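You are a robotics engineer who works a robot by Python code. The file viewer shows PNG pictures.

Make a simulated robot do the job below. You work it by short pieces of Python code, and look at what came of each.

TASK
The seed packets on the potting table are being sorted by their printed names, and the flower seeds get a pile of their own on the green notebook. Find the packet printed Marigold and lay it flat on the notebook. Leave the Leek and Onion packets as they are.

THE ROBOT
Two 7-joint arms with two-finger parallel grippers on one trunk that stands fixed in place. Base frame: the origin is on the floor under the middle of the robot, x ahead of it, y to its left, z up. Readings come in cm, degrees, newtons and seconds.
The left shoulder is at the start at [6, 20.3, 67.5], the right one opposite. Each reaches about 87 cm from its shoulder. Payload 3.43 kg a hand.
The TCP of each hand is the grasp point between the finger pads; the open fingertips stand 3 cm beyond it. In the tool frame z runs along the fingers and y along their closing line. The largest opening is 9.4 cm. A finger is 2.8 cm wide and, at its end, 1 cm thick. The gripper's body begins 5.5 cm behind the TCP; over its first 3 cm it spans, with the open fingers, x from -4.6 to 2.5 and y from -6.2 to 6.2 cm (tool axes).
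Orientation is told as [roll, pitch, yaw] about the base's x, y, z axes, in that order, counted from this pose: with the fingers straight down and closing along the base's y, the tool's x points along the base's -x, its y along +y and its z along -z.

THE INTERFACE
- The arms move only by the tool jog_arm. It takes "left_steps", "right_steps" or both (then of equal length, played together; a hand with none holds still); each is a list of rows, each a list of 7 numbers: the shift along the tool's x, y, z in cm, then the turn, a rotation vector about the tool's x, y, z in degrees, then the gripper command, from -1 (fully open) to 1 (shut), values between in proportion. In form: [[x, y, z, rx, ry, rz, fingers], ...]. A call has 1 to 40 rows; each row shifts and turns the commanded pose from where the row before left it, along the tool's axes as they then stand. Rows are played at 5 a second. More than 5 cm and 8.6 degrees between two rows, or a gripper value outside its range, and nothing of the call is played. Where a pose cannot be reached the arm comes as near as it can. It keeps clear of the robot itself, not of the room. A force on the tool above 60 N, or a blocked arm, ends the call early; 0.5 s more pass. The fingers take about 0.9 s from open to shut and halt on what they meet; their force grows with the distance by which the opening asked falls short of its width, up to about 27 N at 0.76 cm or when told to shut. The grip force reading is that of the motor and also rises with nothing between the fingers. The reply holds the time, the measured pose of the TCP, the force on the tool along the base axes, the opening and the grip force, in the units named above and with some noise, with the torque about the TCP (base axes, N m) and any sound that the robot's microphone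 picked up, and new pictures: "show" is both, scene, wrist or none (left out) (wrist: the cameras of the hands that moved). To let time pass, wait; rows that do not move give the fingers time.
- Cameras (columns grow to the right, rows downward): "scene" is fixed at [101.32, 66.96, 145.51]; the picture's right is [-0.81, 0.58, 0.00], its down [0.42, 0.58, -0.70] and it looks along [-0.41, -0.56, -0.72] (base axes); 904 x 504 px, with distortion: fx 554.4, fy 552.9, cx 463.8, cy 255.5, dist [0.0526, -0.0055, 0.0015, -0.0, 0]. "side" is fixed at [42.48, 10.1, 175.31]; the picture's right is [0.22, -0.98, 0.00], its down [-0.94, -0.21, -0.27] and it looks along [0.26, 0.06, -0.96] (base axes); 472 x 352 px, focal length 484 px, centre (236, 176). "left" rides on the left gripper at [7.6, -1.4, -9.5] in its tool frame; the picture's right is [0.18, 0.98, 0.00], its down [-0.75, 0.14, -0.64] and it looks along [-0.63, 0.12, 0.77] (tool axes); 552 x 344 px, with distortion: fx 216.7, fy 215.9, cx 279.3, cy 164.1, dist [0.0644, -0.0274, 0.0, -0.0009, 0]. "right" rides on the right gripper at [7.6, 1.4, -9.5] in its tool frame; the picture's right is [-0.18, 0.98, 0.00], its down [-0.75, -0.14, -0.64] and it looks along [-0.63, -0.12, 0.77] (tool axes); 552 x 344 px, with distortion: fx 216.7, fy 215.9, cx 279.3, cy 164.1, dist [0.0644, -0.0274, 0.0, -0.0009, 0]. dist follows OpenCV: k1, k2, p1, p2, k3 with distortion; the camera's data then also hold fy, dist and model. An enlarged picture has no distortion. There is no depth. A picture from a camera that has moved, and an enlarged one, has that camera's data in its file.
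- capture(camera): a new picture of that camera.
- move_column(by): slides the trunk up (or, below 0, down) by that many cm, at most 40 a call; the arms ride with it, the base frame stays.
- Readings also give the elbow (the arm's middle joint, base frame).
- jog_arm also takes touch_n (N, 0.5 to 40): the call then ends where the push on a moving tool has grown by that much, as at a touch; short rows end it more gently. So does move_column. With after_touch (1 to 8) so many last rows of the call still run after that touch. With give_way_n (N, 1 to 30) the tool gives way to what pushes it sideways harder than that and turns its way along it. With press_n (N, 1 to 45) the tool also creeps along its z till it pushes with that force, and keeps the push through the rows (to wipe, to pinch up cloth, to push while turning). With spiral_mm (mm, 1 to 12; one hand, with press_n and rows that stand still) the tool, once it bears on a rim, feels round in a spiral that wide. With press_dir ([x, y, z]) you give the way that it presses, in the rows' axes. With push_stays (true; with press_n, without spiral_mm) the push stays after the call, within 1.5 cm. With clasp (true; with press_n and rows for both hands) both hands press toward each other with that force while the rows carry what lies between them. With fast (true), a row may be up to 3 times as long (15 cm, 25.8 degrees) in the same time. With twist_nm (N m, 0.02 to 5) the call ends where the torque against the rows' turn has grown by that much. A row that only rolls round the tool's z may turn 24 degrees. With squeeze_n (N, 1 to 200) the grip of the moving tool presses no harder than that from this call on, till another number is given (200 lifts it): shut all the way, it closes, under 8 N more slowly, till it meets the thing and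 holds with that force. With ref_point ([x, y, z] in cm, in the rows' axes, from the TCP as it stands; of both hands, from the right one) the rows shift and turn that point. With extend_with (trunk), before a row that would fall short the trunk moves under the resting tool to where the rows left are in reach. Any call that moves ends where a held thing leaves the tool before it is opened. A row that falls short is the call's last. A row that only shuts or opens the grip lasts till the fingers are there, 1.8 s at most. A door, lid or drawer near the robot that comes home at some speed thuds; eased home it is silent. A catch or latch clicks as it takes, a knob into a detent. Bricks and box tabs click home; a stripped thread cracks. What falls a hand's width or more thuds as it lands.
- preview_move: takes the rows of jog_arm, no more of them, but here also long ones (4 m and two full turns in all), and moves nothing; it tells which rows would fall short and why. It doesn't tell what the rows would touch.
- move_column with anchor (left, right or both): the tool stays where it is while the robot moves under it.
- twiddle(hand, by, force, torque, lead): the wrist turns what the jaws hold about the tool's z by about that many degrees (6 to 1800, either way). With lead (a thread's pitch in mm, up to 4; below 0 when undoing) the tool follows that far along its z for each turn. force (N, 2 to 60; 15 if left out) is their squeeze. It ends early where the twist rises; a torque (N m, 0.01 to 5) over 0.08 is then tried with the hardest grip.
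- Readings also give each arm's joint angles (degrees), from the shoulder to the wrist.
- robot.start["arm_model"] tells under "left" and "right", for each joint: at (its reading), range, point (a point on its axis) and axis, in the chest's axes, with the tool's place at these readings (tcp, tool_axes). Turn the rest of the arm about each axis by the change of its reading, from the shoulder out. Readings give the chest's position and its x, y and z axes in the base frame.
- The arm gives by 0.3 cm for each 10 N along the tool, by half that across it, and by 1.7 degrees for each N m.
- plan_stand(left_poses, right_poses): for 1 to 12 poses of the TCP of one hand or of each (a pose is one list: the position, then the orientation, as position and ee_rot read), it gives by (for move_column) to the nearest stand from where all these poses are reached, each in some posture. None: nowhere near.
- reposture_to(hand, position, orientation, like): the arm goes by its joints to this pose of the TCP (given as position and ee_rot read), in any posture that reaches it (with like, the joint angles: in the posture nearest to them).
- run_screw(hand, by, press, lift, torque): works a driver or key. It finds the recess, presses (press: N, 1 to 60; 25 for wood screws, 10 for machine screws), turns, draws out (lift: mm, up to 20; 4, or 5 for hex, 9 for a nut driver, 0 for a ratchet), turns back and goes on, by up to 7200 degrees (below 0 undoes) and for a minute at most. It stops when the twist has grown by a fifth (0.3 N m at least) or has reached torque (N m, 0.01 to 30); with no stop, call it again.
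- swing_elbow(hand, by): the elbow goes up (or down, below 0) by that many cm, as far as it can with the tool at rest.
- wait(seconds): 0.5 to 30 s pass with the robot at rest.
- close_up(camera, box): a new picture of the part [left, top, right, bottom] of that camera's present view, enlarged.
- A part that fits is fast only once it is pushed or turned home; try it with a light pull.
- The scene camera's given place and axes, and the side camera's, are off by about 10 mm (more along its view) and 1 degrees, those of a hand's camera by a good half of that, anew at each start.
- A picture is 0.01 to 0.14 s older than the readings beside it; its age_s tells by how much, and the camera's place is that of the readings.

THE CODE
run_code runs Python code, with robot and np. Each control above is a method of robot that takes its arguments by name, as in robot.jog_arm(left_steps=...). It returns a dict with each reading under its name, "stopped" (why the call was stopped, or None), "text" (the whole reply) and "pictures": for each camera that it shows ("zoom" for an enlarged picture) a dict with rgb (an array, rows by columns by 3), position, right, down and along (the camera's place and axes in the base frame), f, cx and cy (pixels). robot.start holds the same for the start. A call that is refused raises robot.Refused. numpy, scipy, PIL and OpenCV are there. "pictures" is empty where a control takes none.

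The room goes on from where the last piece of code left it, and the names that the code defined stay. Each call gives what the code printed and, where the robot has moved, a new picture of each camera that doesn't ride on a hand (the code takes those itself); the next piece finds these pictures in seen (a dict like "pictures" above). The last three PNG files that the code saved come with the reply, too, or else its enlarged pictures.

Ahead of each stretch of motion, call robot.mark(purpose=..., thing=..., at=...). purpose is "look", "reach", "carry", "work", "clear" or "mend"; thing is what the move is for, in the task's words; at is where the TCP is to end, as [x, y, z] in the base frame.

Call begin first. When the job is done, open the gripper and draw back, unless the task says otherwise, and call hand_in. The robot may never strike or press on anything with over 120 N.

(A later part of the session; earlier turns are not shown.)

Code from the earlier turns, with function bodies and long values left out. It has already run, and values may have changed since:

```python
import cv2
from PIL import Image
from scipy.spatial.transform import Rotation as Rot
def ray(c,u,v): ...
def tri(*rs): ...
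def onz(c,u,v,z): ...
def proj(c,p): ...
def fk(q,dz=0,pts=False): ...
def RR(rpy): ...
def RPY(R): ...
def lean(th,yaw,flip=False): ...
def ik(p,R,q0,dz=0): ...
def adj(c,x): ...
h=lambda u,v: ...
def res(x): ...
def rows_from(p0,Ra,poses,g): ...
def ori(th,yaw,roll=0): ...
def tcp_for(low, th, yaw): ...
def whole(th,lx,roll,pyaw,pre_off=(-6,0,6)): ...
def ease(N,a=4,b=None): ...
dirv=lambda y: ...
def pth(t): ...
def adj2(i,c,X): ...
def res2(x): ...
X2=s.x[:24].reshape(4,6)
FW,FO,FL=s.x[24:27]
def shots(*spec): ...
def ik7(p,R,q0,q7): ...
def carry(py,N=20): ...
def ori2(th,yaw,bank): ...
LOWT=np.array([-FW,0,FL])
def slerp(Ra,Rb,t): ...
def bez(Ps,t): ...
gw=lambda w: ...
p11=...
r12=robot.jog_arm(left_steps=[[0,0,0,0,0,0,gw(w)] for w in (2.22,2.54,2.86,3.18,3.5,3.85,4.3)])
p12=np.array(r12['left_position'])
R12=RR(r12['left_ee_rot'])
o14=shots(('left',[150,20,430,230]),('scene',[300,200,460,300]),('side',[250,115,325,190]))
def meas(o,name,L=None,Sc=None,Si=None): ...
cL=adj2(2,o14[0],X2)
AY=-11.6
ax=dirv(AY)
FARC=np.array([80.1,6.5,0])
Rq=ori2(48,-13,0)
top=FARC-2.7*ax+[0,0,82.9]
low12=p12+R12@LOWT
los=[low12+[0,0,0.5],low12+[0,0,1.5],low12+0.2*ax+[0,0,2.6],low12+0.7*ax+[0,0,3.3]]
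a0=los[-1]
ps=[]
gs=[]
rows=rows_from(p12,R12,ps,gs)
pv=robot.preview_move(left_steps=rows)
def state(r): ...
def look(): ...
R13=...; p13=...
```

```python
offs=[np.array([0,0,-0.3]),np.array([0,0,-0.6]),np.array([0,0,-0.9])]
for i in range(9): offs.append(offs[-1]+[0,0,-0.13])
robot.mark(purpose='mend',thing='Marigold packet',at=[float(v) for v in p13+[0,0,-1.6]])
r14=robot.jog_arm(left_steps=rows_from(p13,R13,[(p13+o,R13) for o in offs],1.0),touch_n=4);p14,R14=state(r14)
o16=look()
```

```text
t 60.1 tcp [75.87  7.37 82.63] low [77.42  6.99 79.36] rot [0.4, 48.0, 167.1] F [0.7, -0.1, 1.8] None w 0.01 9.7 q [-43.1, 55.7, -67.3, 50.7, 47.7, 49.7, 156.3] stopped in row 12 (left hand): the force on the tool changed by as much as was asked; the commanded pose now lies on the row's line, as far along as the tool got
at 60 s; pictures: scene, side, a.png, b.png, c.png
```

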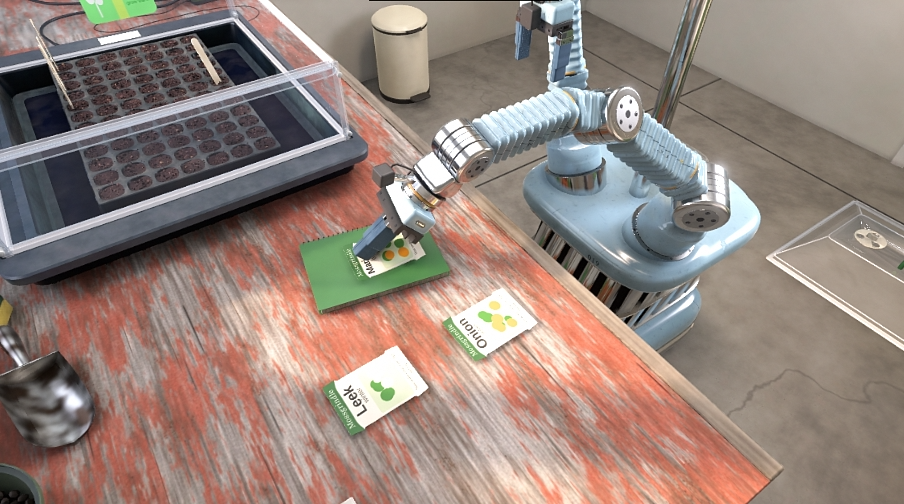

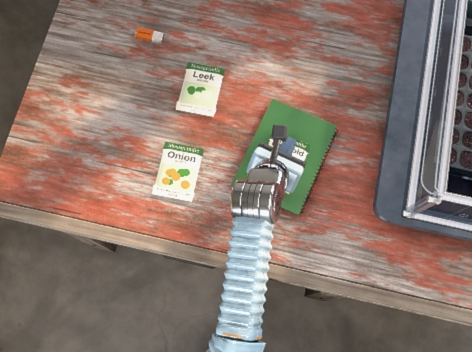

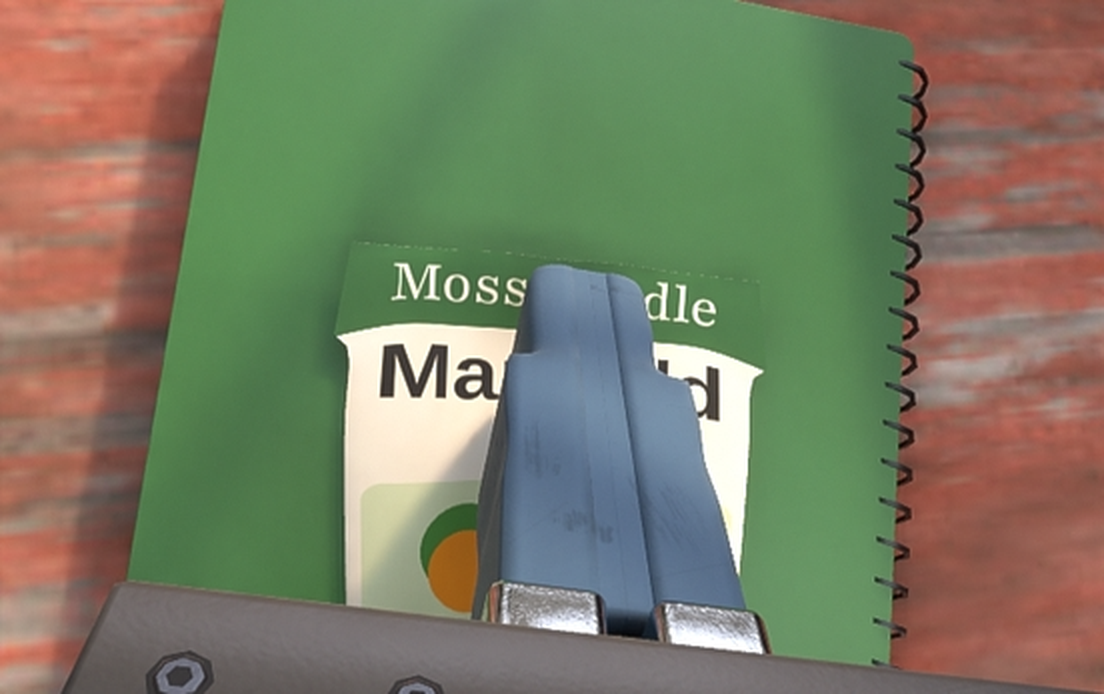

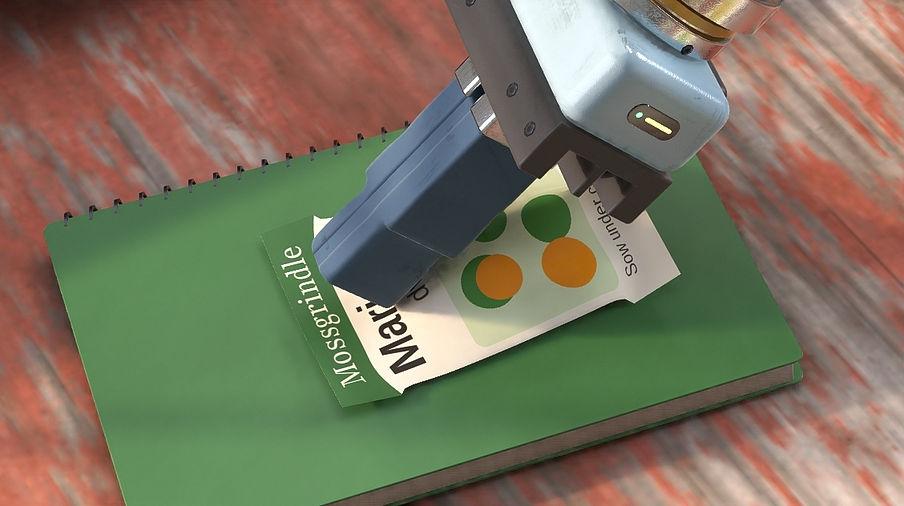

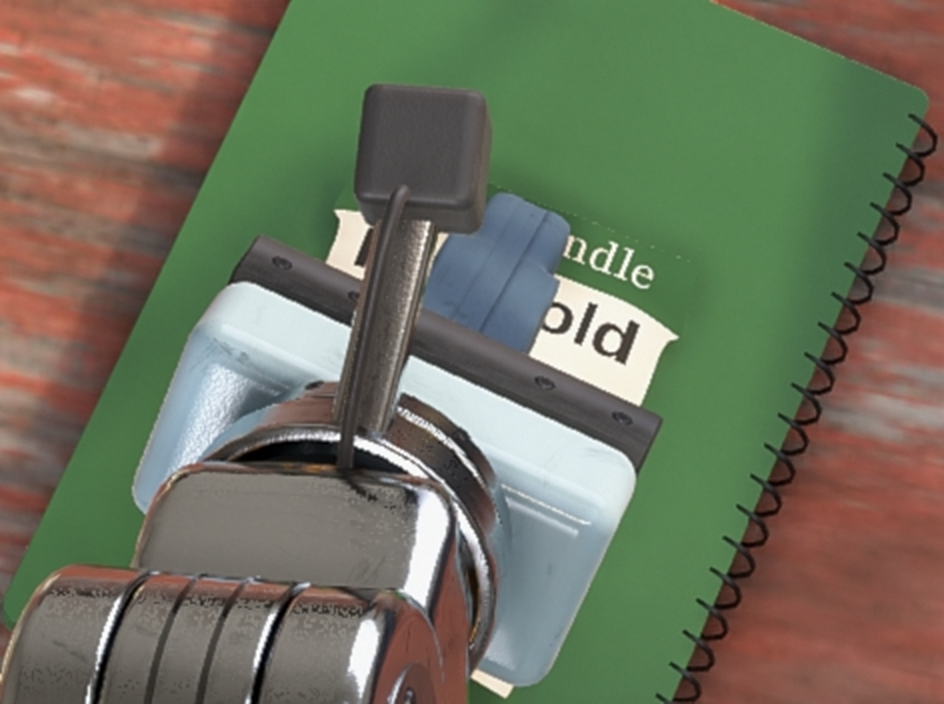

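```python
low14=p14+R14@LOWT
los=[low14+[0,0,z] for z in (0.2,0.5,0.9,1.4,2.0,2.6)]
a0=los[-1];end=low14-6.3*ax;end[2]=83.2
for t in ease(7,1,2): los.append(bez([a0,a0+[0,0,1.3],end+2*ax+[0,0,0.4],end],t))
rows=rows_from(p14,R14,[(lo-R14@LOWT,R14) for lo in los],1.0)
pv=robot.preview_move(left_steps=rows);print(pv['text'])
if 'every row is in reach' in pv['text']:
    robot.mark(purpose='mend',thing='Marigold packet',at=[float(v) for v in end-R14@LOWT])
    r15=robot.jog_arm(left_steps=rows);p15,R15=state(r15)
    o17=look()
```

```text
every row is in reach
t 63.4 tcp [69.57  8.82 86.42] low [71.13  8.44 83.15] rot [0.4, 48.0, 167.2] F [0.3, 0.2, 0.0] None w 0.01 10.2 q [-55.7, 45.8, -71.6, 66.5, 42.8, 47.4, 153.4] None
at 64 s; pictures: scene, side, a.png, b.png, c.png
```

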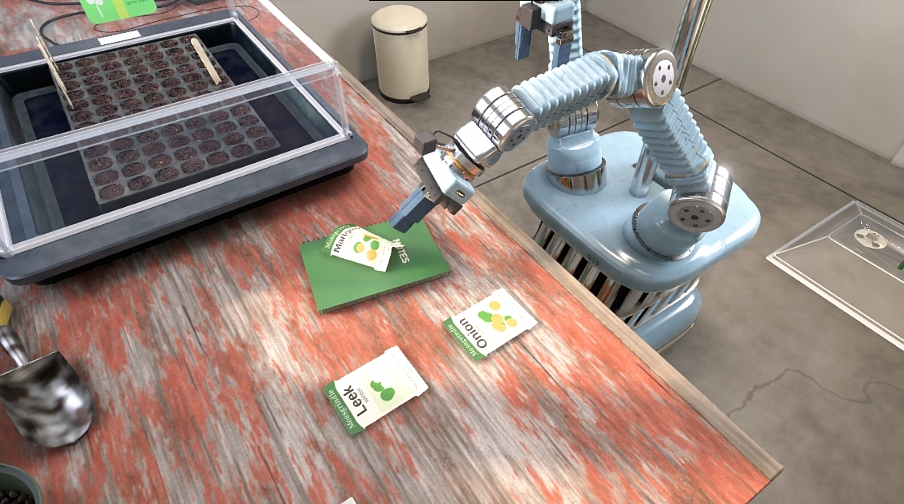

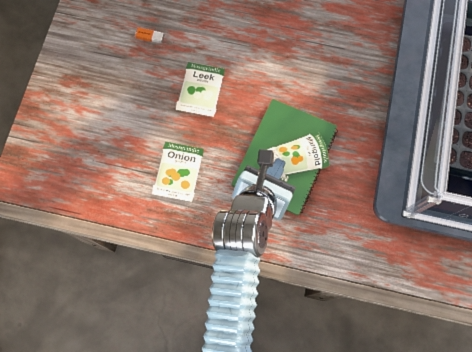

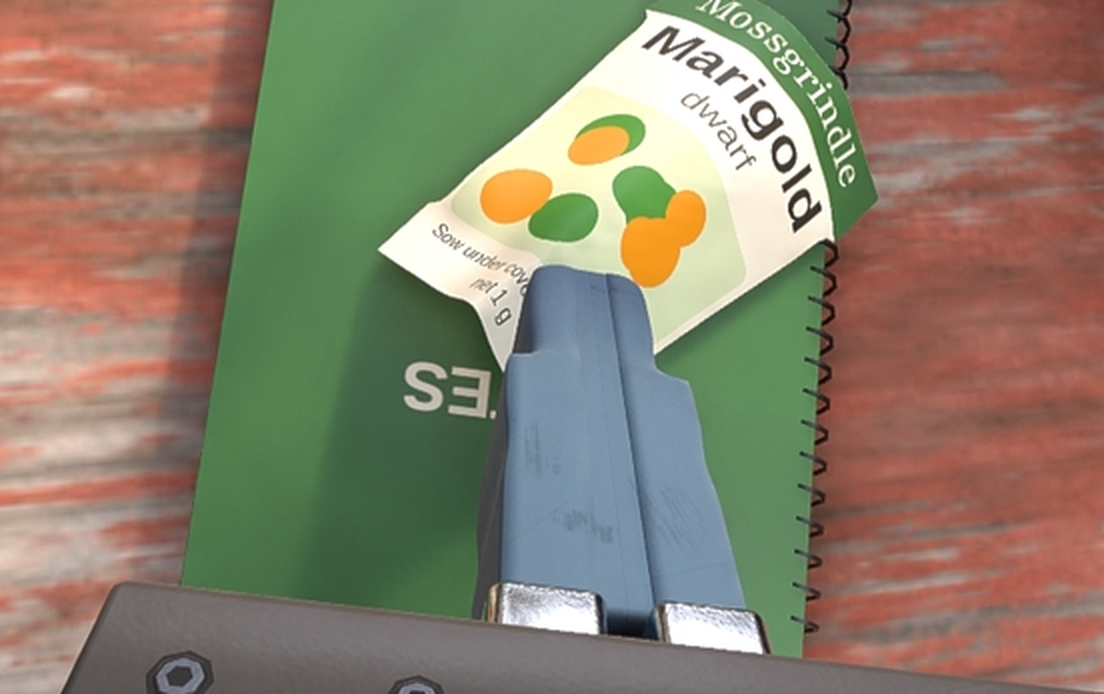

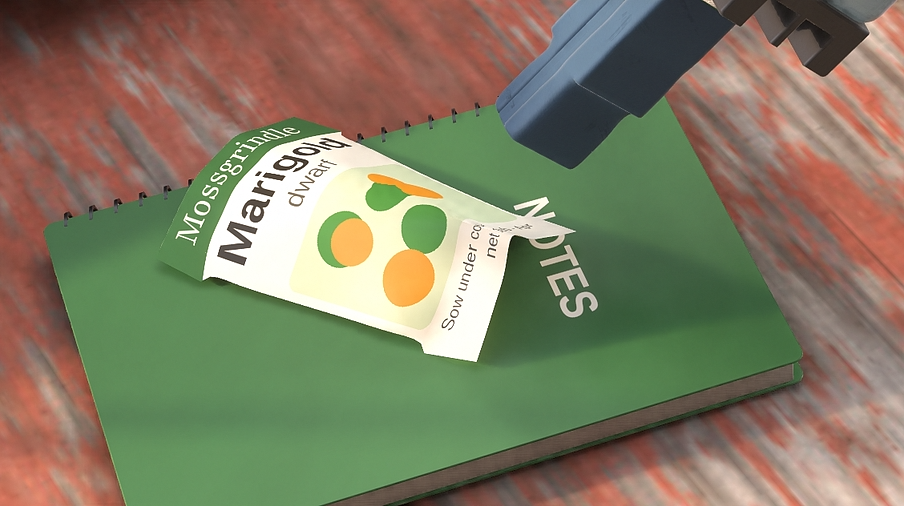

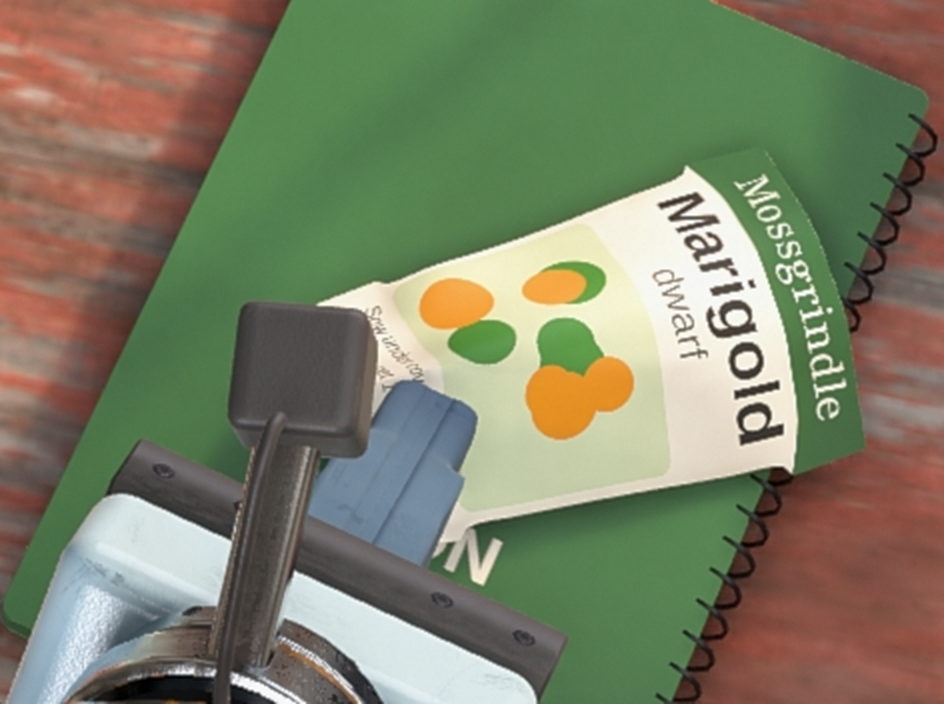

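```python
o=o17
tl=meas(o,'TL',None,(160,260),(764,148))
tln=meas(o,'TLn',(645,10),(203,279),(686,167))
tr=meas(o,'TR',(878,201),(298,118),(865,451))
trn=meas(o,'TRn',(834,239),(340,132),(793,474))
bl=meas(o,'BL',(378,249),(476,362),None)
bln=meas(o,'BLn',(428,203),(424,352),(378,283))
br=onz(adj2(0,o[1],X2),575,231,79.3);print('BR',br)
rn=meas(o,'ridge near',(470,305),(513,236),None)
meas(o,'green',(563,217),(425,228),(482,341))
meas(o,'orange',(516,196),(409,278),(456,304))
meas(o,'or2',(599,146),(352,243),(554,286))
meas(o,'i dot',(764,86),(270,163),(761,281))
meas(o,'i dot2',(817,88),(241,147),(828,303))
```

```text
TL [82.56  1.32 79.04] [0.07 0.07]
TLn [81.79  3.41 79.14] [0.61 0.26 0.4 ]
TR [75.91 -2.12 78.97] [0.41 0.16 0.3 ]
TRn [74.99 -0.64 78.97] [0.33 0.11 0.25]
BL [75.97 11.33 78.94] [0.39 0.39]
BLn [77.19  9.82 78.79] [0.52 0.25 0.28]
BR [70.88  8.12 79.3 ]
ridge near [73.51  9.58 81.73] [0.25 0.25]
green [75.54  7.13 81.19] [0.28 0.12 0.16]
orange [76.61  7.9  80.16] [0.39 0.17 0.22]
or2 [77.52  5.78 80.46] [0.35 0.16 0.2 ]
i dot [78.45  1.42 80.99] [0.52 0.24 0.46]
i dot2 [78.64 -0.33 80.36] [0.53 0.23 0.39]
at 64 s; pictures: none, as the robot has not moved
```

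```python
low15=p15+R15@LOWT
ax2=dirv(-60.5)
top=np.array([73.5,9.65,82.0])+2.5*ax2
Rq=ori2(48,-46,0)
ps=[]
for t in ease(8,1,2):
    lo=bez([low15,top+[0,0,1.4],top],t);Ri=slerp(R15,Rq,t);ps.append((lo-Ri@LOWT,Ri))
lo=top.copy()
for d in [0.35]*3+[0.25]*3+[0.12]*11:
    lo=lo+[0,0,-d];ps.append((lo-Rq@LOWT,Rq))
rows=rows_from(p15,R15,ps,1.0)
pv=robot.preview_move(left_steps=rows);print(pv['text'],lo)
if 'every row is in reach' in pv['text']:
    robot.mark(purpose='mend',thing='Marigold packet',at=[float(v) for v in np.r_[top[:2],79.35]-Rq@LOWT])
    r16=robot.jog_arm(left_steps=rows,touch_n=4);p16,R16=state(r16)
    o18=look()
```

```text
every row is in reach [74.73  7.47 78.88]
t 70.6 tcp [73.78  8.47 82.49] low [74.88  7.34 79.22] rot [-0.3, 47.7, 133.6] F [-0.7, 0.3, 2.6] None w 0.01 9.9 q [-27.6, 49.5, -47.4, 44.0, 53.5, 65.8, 121.4] stopped in row 25 (left hand): the force on the tool changed by as much as was asked; the commanded pose now lies on the row's line, as far along as the tool got
at 73 s; pictures: scene, side, a.png, b.png, c.png
```

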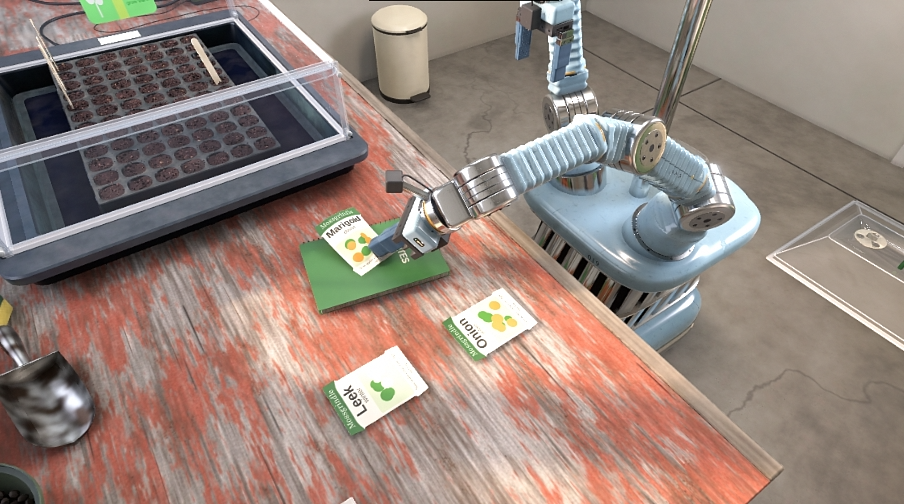

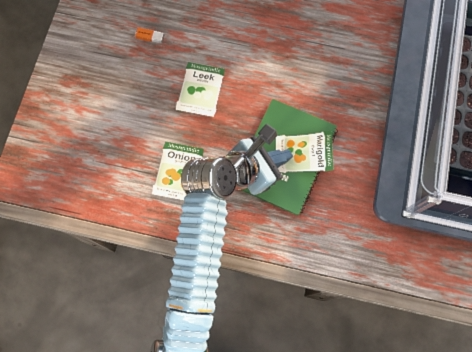

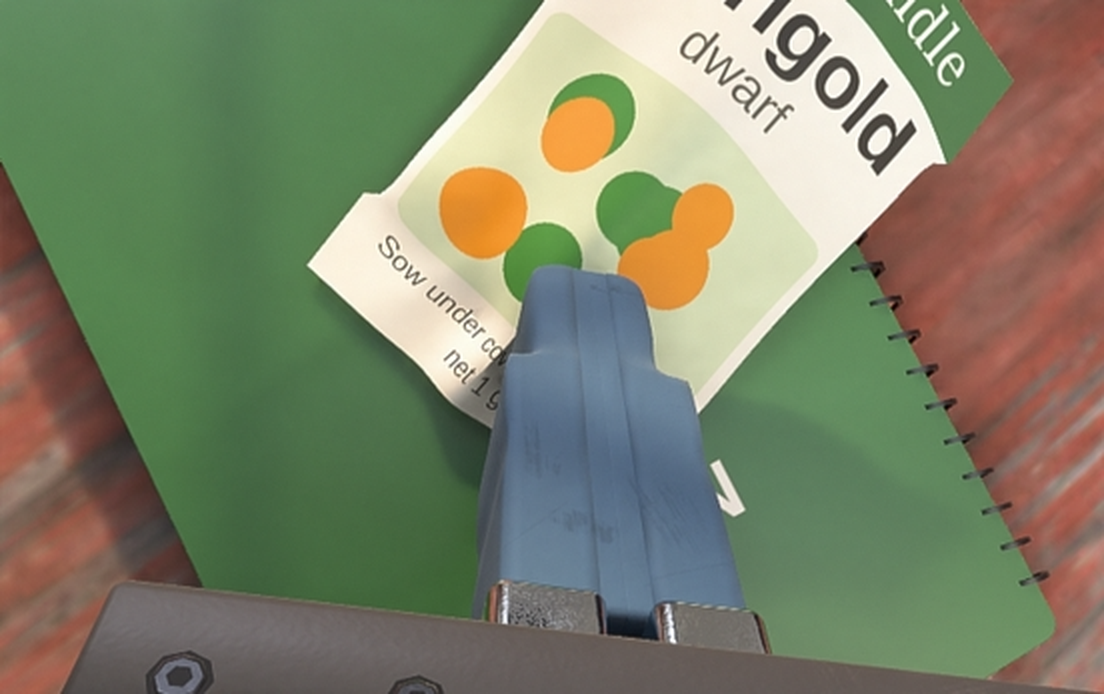

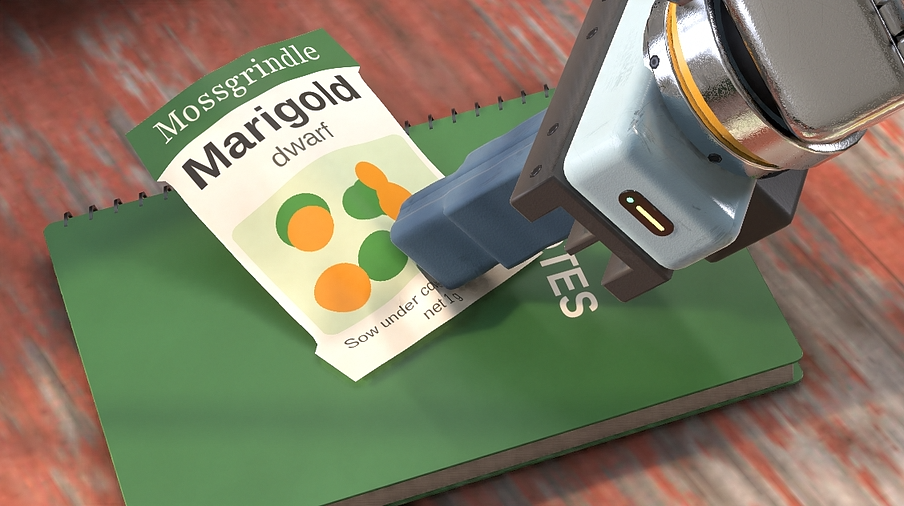

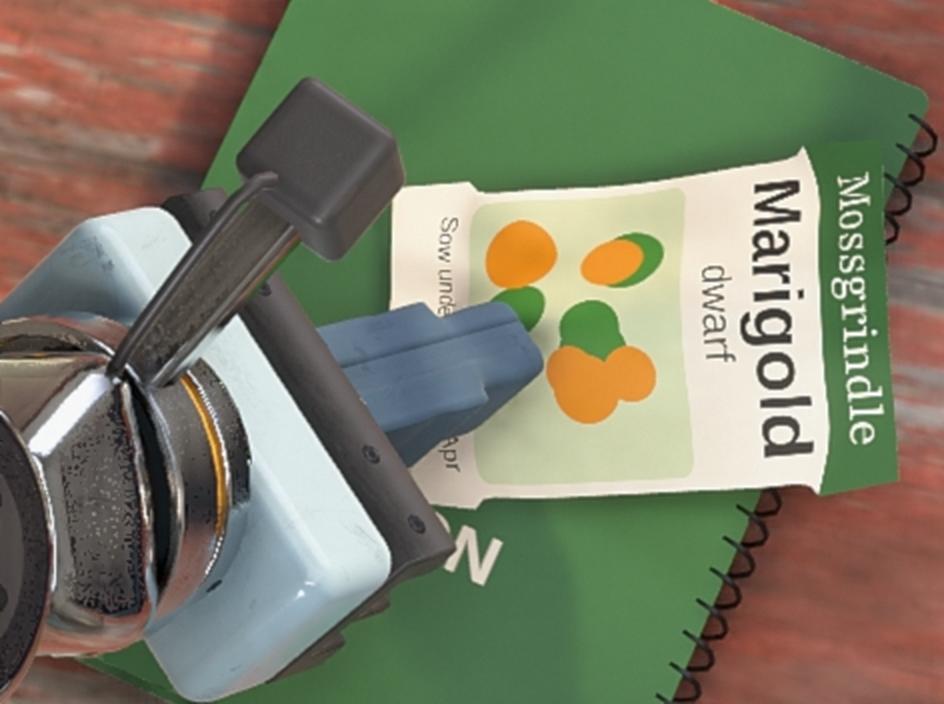

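```python
low16=p16+R16@LOWT
tgt=np.array([71.3,8.5,low16[2]])
ps=[]
for t in ease(14,2,3):
    lo=low16+(tgt-low16)*t;Ri=Rot.from_euler('z',45*t,degrees=True).as_matrix()@R16;ps.append((lo-Ri@LOWT,Ri))
rows=rows_from(p16,R16,ps,1.0)
pv=robot.preview_move(left_steps=rows);print(pv['text'])
q,err=ik7(ps[-1][0],ps[-1][1],np.array(r15['left_joint angles']),171);print(q,err,fk(q,pts=True)[3])
if 'every row is in reach' in pv['text']:
    robot.mark(purpose='mend',thing='Marigold packet',at=[float(v) for v in ps[-1][0]])
    r17=robot.jog_arm(left_steps=rows,press_n=3,press_dir=[float(v) for v in R16.T@[0,0,-1]]);p17,R17=state(r17);print(r17['text'])
    o19=look()
```

```text
every row is in reach
[-59.3   49.04 -71.35  72.65  32.18  38.84 171.  ] 2.3440108144639953e-10 [22.7   7.86 95.08]
t 77.1 tcp [69.53  8.55 82.43] low [71.12  8.53 79.16] rot [-0.1, 47.9, 179.0] F [1.5, 1.1, 2.5] None w 0.01 9.6 q [-60.8, 52.4, -77.5, 73.0, 41.0, 40.8, 166.2] None
clock: 77.1
left_position: [69.53, 8.55, 82.43]
left_ee_rot: [-0.1, 47.9, 179.0]
left_force: [1.5, 1.1, 2.5]
left_wrist_torque: [0.0, -0.06, 0.0]
left_width: 0.01
left_gripper_force: 9.6
left_joint angles: [-60.8, 52.4, -77.5, 73.0, 41.0, 40.8, 166.2]
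left_elbow: [22.77, 6.59, 94.28]
right_position: [30.29, -7.9, 94.79]
right_ee_rot: [0.0, 0.1, 0.0]
right_force: [0.2, 0.3, 1.3]
right_wrist_torque: [-0.01, 0.02, 0.02]
right_width: 9.42
right_gripper_force: 0.0
right_joint angles: [-69.6, 3.9, -21.9, 80.9, -12.7, 110.0, 44.8]
right_elbow: [9.28, -27.08, 101.33]
left joints allow a turn about the tool's z of: [360.0, -10.0]
trunk travel left (down, up): [-23.1, 1.9]
chest position: [0.09, 0.06, 67.52]
chest axes: [[1.0, 0.0, -0.0019], [0.0, 1.0, 0.0006], [0.0019, -0.0006, 1.0]]
at 78 s; pictures: scene, side, a.png, b.png, c.png
```

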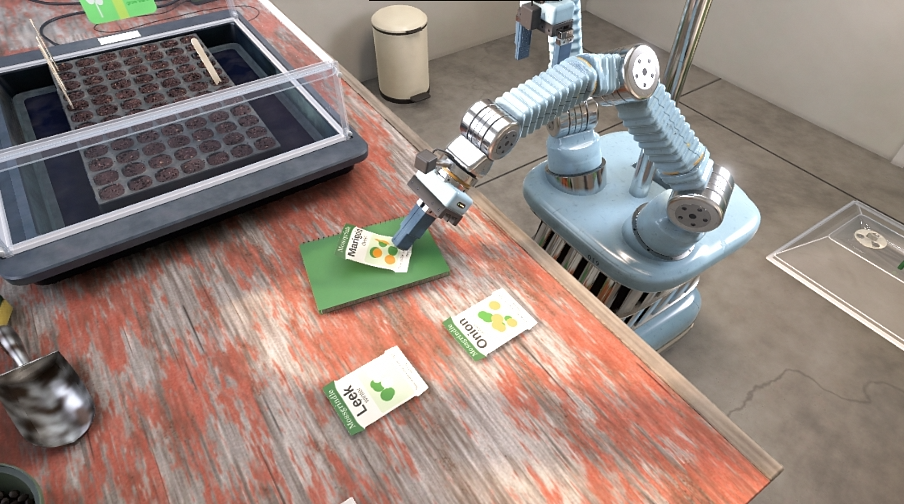

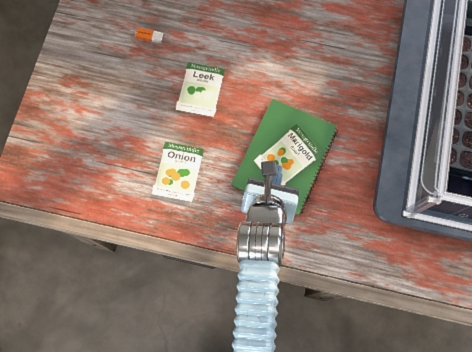

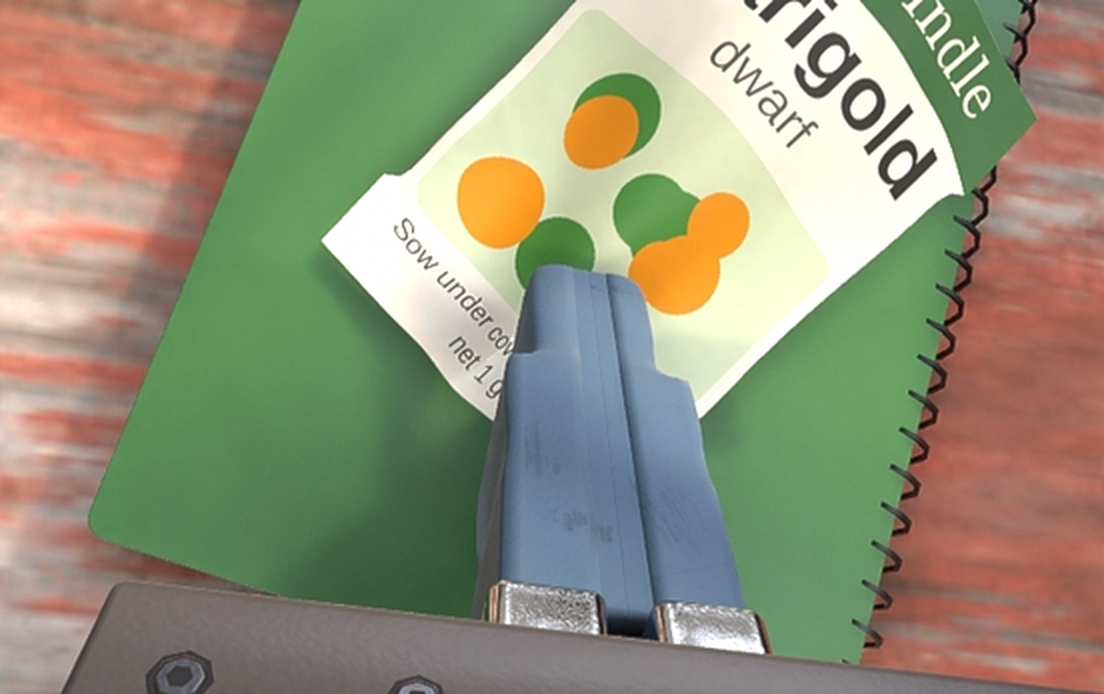

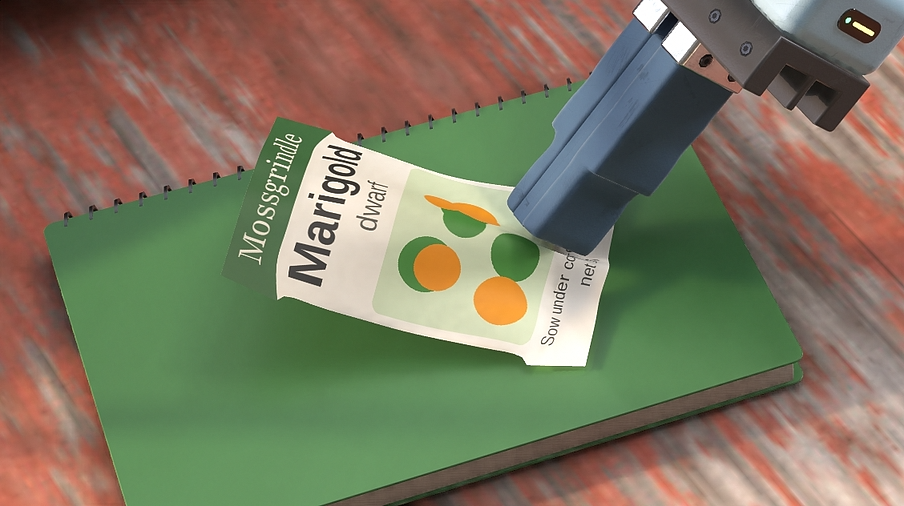

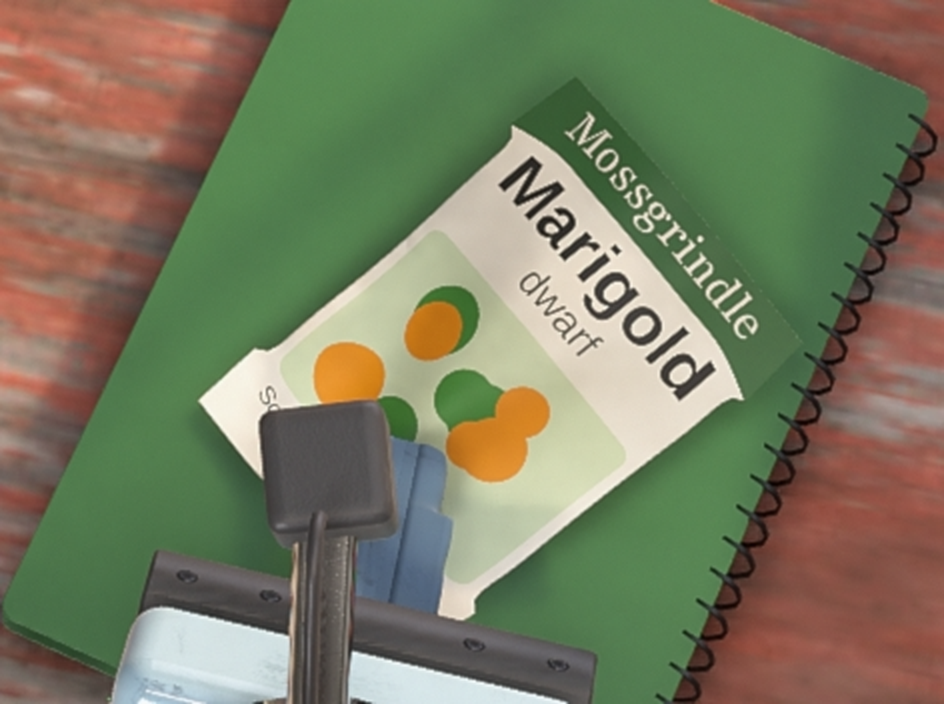

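```python
frames=[]
def snap():
    z=robot.close_up(camera='scene',box=[310,205,450,290])['pictures']['zoom']['rgb'];frames.append(cv2.resize(z,(602,337),interpolation=cv2.INTER_AREA))
def montage(name='d.png'):
    fr=frames+[np.zeros_like(frames[0])]*(-len(frames)%2)
    Image.fromarray(np.vstack([np.hstack(fr[i:i+2]) for i in range(0,len(fr),2)])).save(name)
def vert(R,ds,g=1.0): return [[*map(float,R.T@[0,0,d]),0,0,0,g] for d in ds]
robot.mark(purpose='mend',thing='Marigold packet',at=[float(v) for v in p17+[0,0,2.5]])
snap()
for ds in ([.07]*4,[.08]*4,[.1]*4):
    r18=robot.jog_arm(left_steps=vert(R17,ds));p18,R18=state(r18);snap()
o20=look();montage()
```

```text
t 78.6 tcp [69.72  8.58 82.47] low [71.31  8.56 79.2 ] rot [-0.2, 47.8, 178.9] F [-0.6, -0.3, 0.5] None w 0.01 9.5 q [-60.6, 52.3, -77.6, 72.5, 40.9, 41.3, 166.2] None
t 80.5 tcp [69.79  8.52 82.99] low [71.38  8.5  79.72] rot [-0.2, 47.8, 178.8] F [0.3, 0.3, -0.6] None w 0.01 9.5 q [-60.5, 52.3, -77.8, 71.9, 40.7, 42.0, 166.5] None
t 82.4 tcp [69.69  8.58 83.37] low [71.28  8.56 80.1 ] rot [-0.3, 47.8, 178.8] F [-0.3, 0.0, 0.2] None w 0.01 10.4 q [-60.7, 52.2, -78.1, 71.5, 40.5, 42.5, 166.8] None
at 85 s; pictures: scene, side, b.png, c.png, d.png
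```

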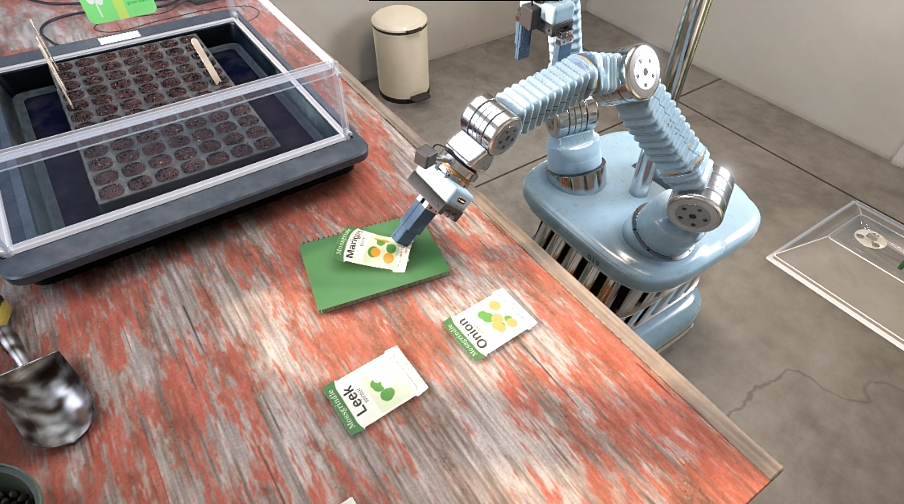

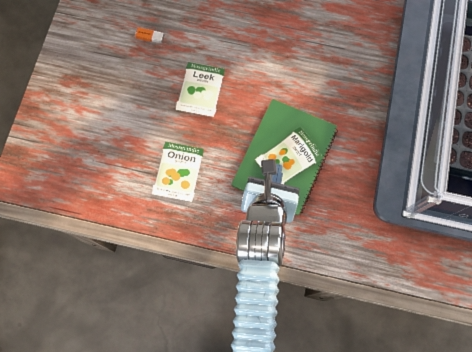

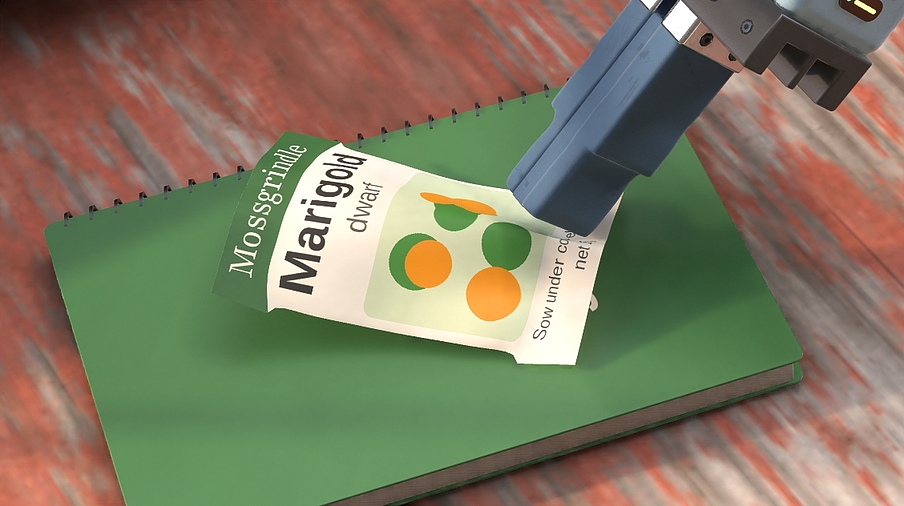

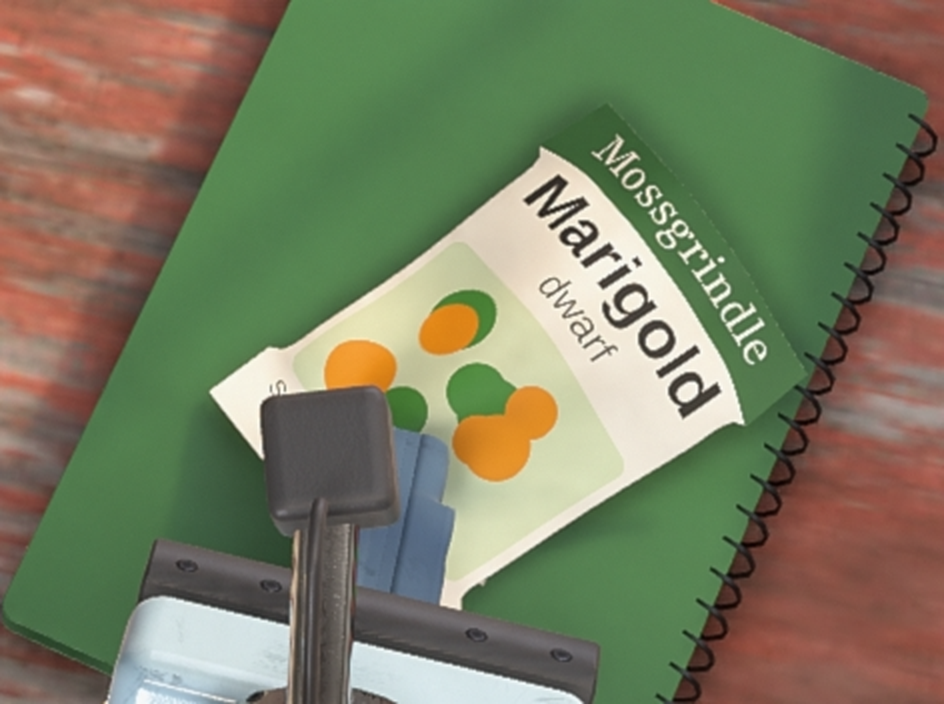

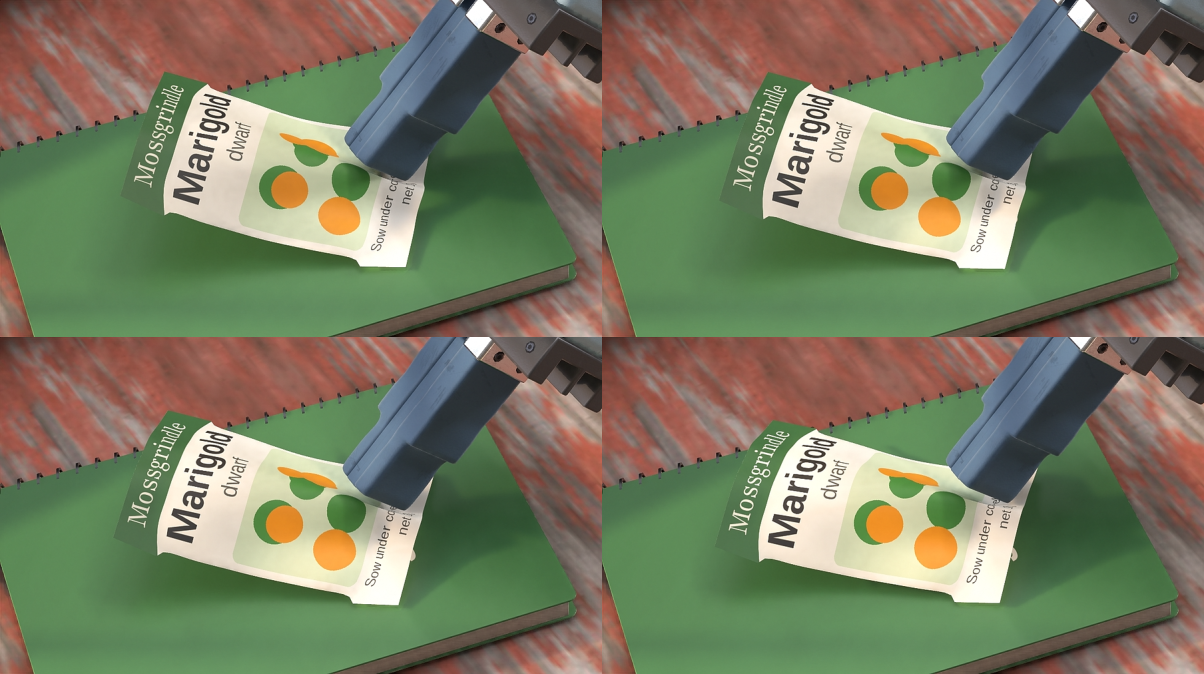

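```python
r19=robot.jog_arm(left_steps=vert(R18,[.12,.15,.15,.15,.2,.2,.25,.3,.4,.4]));p19,R19=state(r19)
o21=shots(('left',[150,10,450,198]),('scene',[300,200,460,300]),('side',[245,115,325,195]))
```

```text
t 91.0 tcp [69.74  8.48 85.63] low [71.33  8.46 82.36] rot [-0.2, 47.8, 178.8] F [0.4, 0.1, -0.7] None w 0.01 9.8 q [-59.5, 52.1, -79.0, 66.5, 39.5, 46.7, 168.7] None
at 91 s; pictures: scene, side, a.png, b.png, c.png
```

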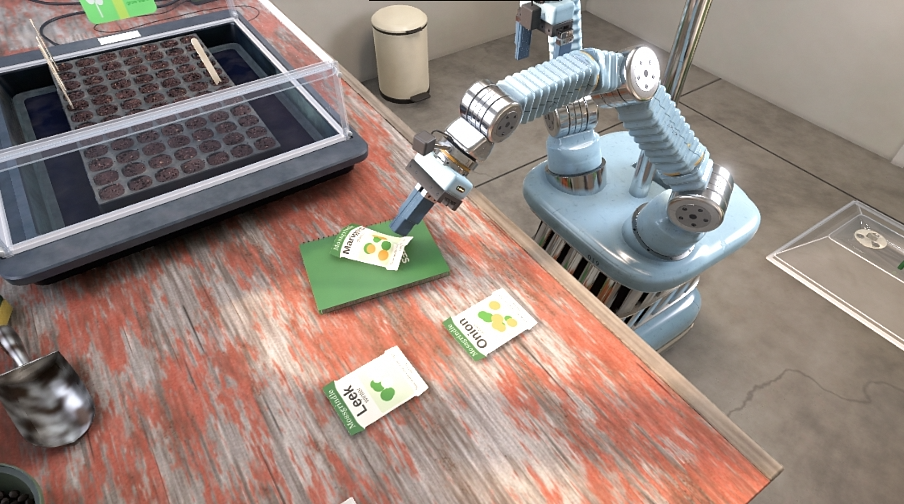

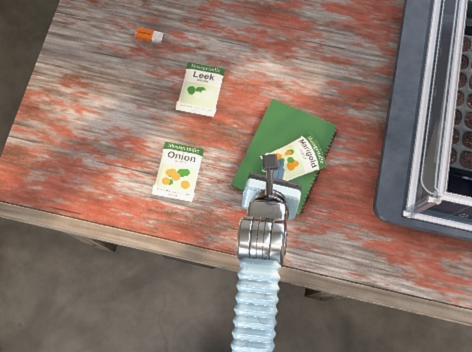

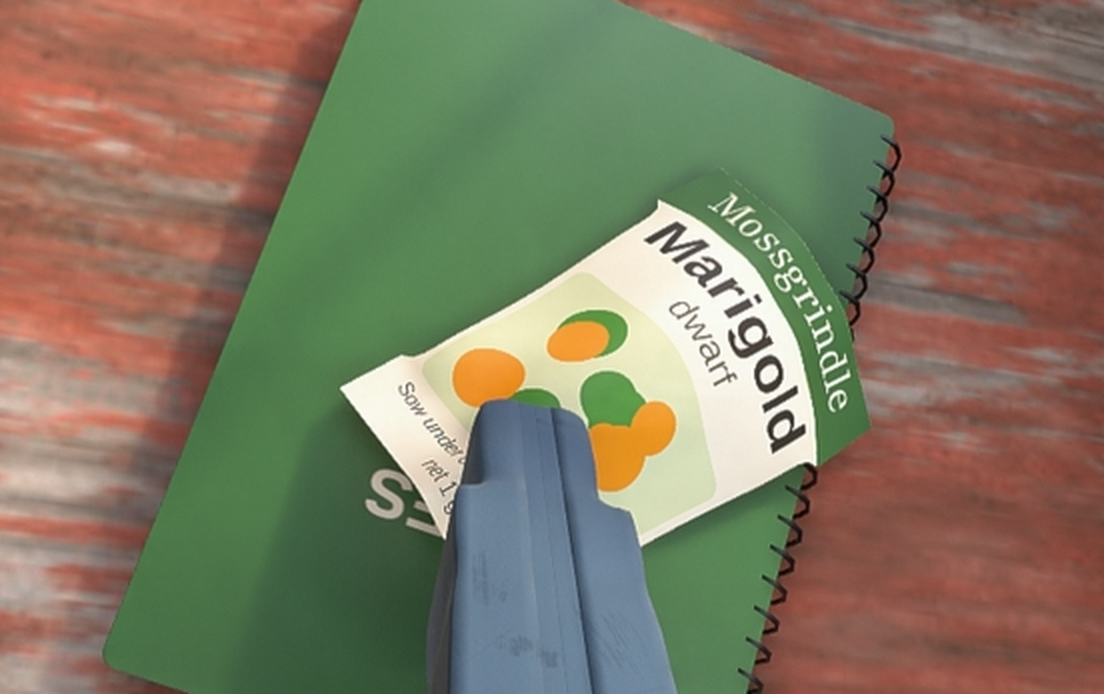

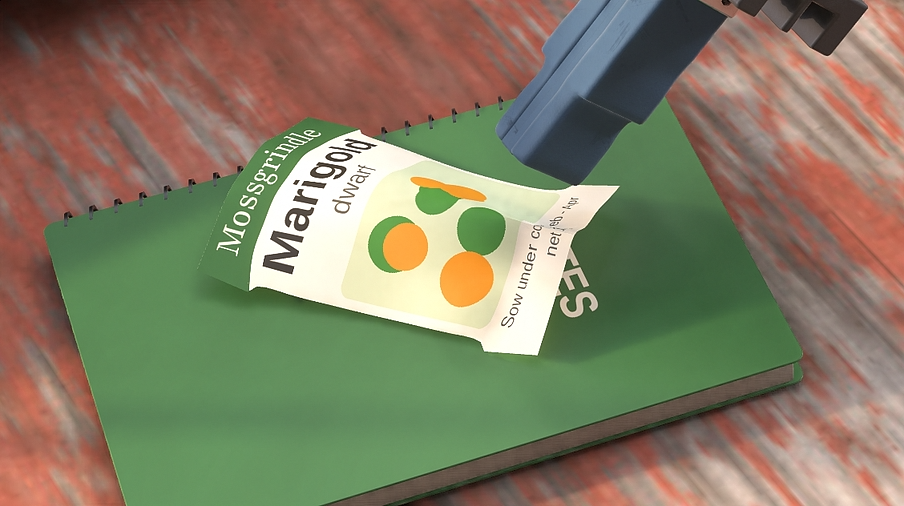

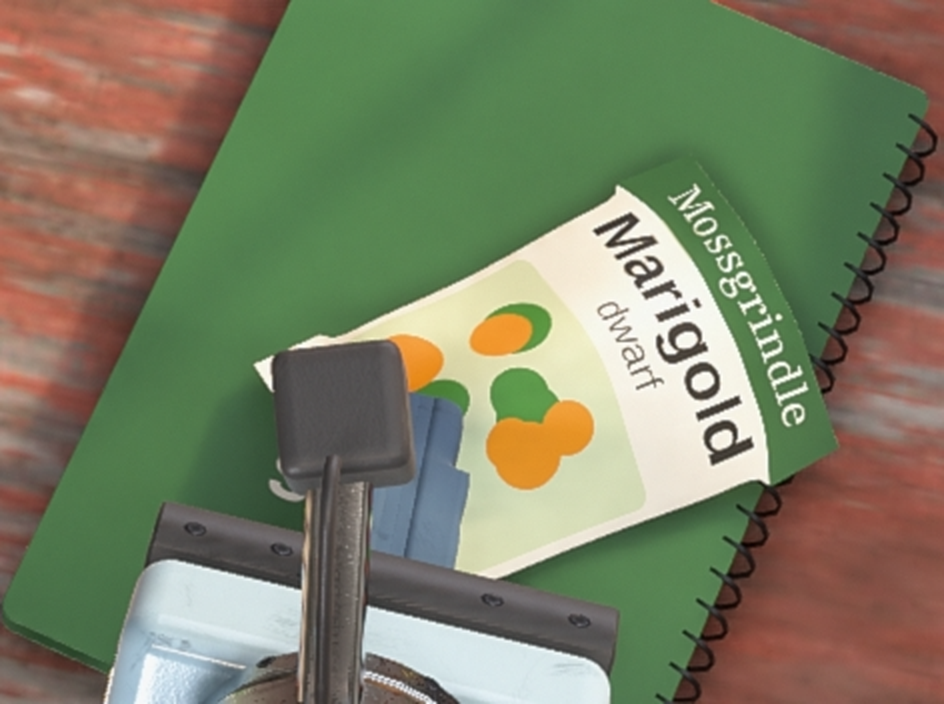

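```python
o=o21
tl=meas(o,'TL',(722,168),(196,271),(693,156))
meas(o,'TLn',(659,199),(249,289),(616,184))
tr=meas(o,'TR',(872,427),(308,119),(837,448))
meas(o,'TRn',(817,464),(359,129),(770,486))
bl=meas(o,'BL',(340,387),(537,355),(253,364))
meas(o,'BLn',(400,355),(484,351),(319,335))
br=onz(adj2(0,o[1],X2),619,186,79.25);print('BR',br)
meas(o,'1',(428,487),(553,226),None)
meas(o,'n of net',(402,465),(551,252),None)
meas(o,'orange',(488,377),(467,279),None)
meas(o,'or2',(578,341),(406,247),(501,334))
meas(o,'or3',(652,428),(425,184),(566,427))
meas(o,'i dot',(750,310),(306,170),(706,303))
meas(o,'i dot2',(819,290),(256,165),(779,320))
meas(o,'green2',(610,397),(435,200),(522,396))
```

```text
TL [81.92  3.02 79.61] [0.12 0.02 0.12]
TLn [80.84  4.64 79.51] [0.08 0.01 0.09]
TR [75.62 -1.63 79.3 ] [0.1  0.02 0.09]
TRn [74.42 -0.25 79.22] [0.13 0.03 0.11]
BL [74.64 12.11 79.29] [0.09 0.01 0.09]
BLn [75.79 10.76 78.97] [0.1  0.01 0.1 ]
BR [68.58  7.1  79.25]
1 [72.2   9.76 81.61] [0.23 0.23]
n of net [72.68 10.37 81.24] [0.21 0.21]
orange [75.17  8.73 80.14] [0.03 0.03]
or2 [76.21  6.65 80.44] [0.09 0.04 0.09]
or3 [74.33  4.7  80.57] [0.08 0.07 0.1 ]
i dot [77.56  2.39 81.04] [0.3  0.14 0.31]
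i dot2 [78.36  0.44 80.26] [0.37 0.04 0.38]
green2 [74.67  5.92 81.07] [0.13 0.03 0.12]
at 91 s; pictures: none, as the robot has not moved
```

```python
low19=p19+R19@LOWT
top=np.array([75.2,5.2,81.5])
Rq=ori2(50,-51,0)
ps=[]
for t in ease(9,1,2):
    lo=bez([low19,top+[0,0,1.3],top],t);Ri=slerp(R19,Rq,t);ps.append((lo-Ri@LOWT,Ri))
lo=top.copy()
for d in [0.4]*4+[0.3,0.2,0.1]:
    lo=lo+[0,0,-d];ps.append((lo-Rq@LOWT,Rq))
rows=rows_from(p19,R19,ps,1.0)
pv=robot.preview_move(left_steps=rows);print(pv['text'],lo)
if 'every row is in reach' in pv['text']:
    robot.mark(purpose='mend',thing='Marigold packet',at=[float(v) for v in ps[-1][0]])
    r20=robot.jog_arm(left_steps=rows);p20,R20=state(r20)
    o22=look()
cs=adj2(1,seen['side'],X2);print('propagator rim',onz(cs,400,40,83),onz(cs,374,205,83))
```

```text
every row is in reach [75.2  5.2 79.3]
t 94.7 tcp [74.14  6.63 82.53] low [75.23  5.27 79.34] rot [0.3, 50.5, 129.3] F [0.9, -0.7, 1.4] None w 0.01 10.0 q [-24.8, 51.3, -42.9, 39.6, 54.8, 67.6, 119.2] None
propagator rim [105.38 -11.73  83.  ] [ 68.51 -11.45  83.  ]
at 97 s; pictures: scene, side, a.png, b.png, c.png
```

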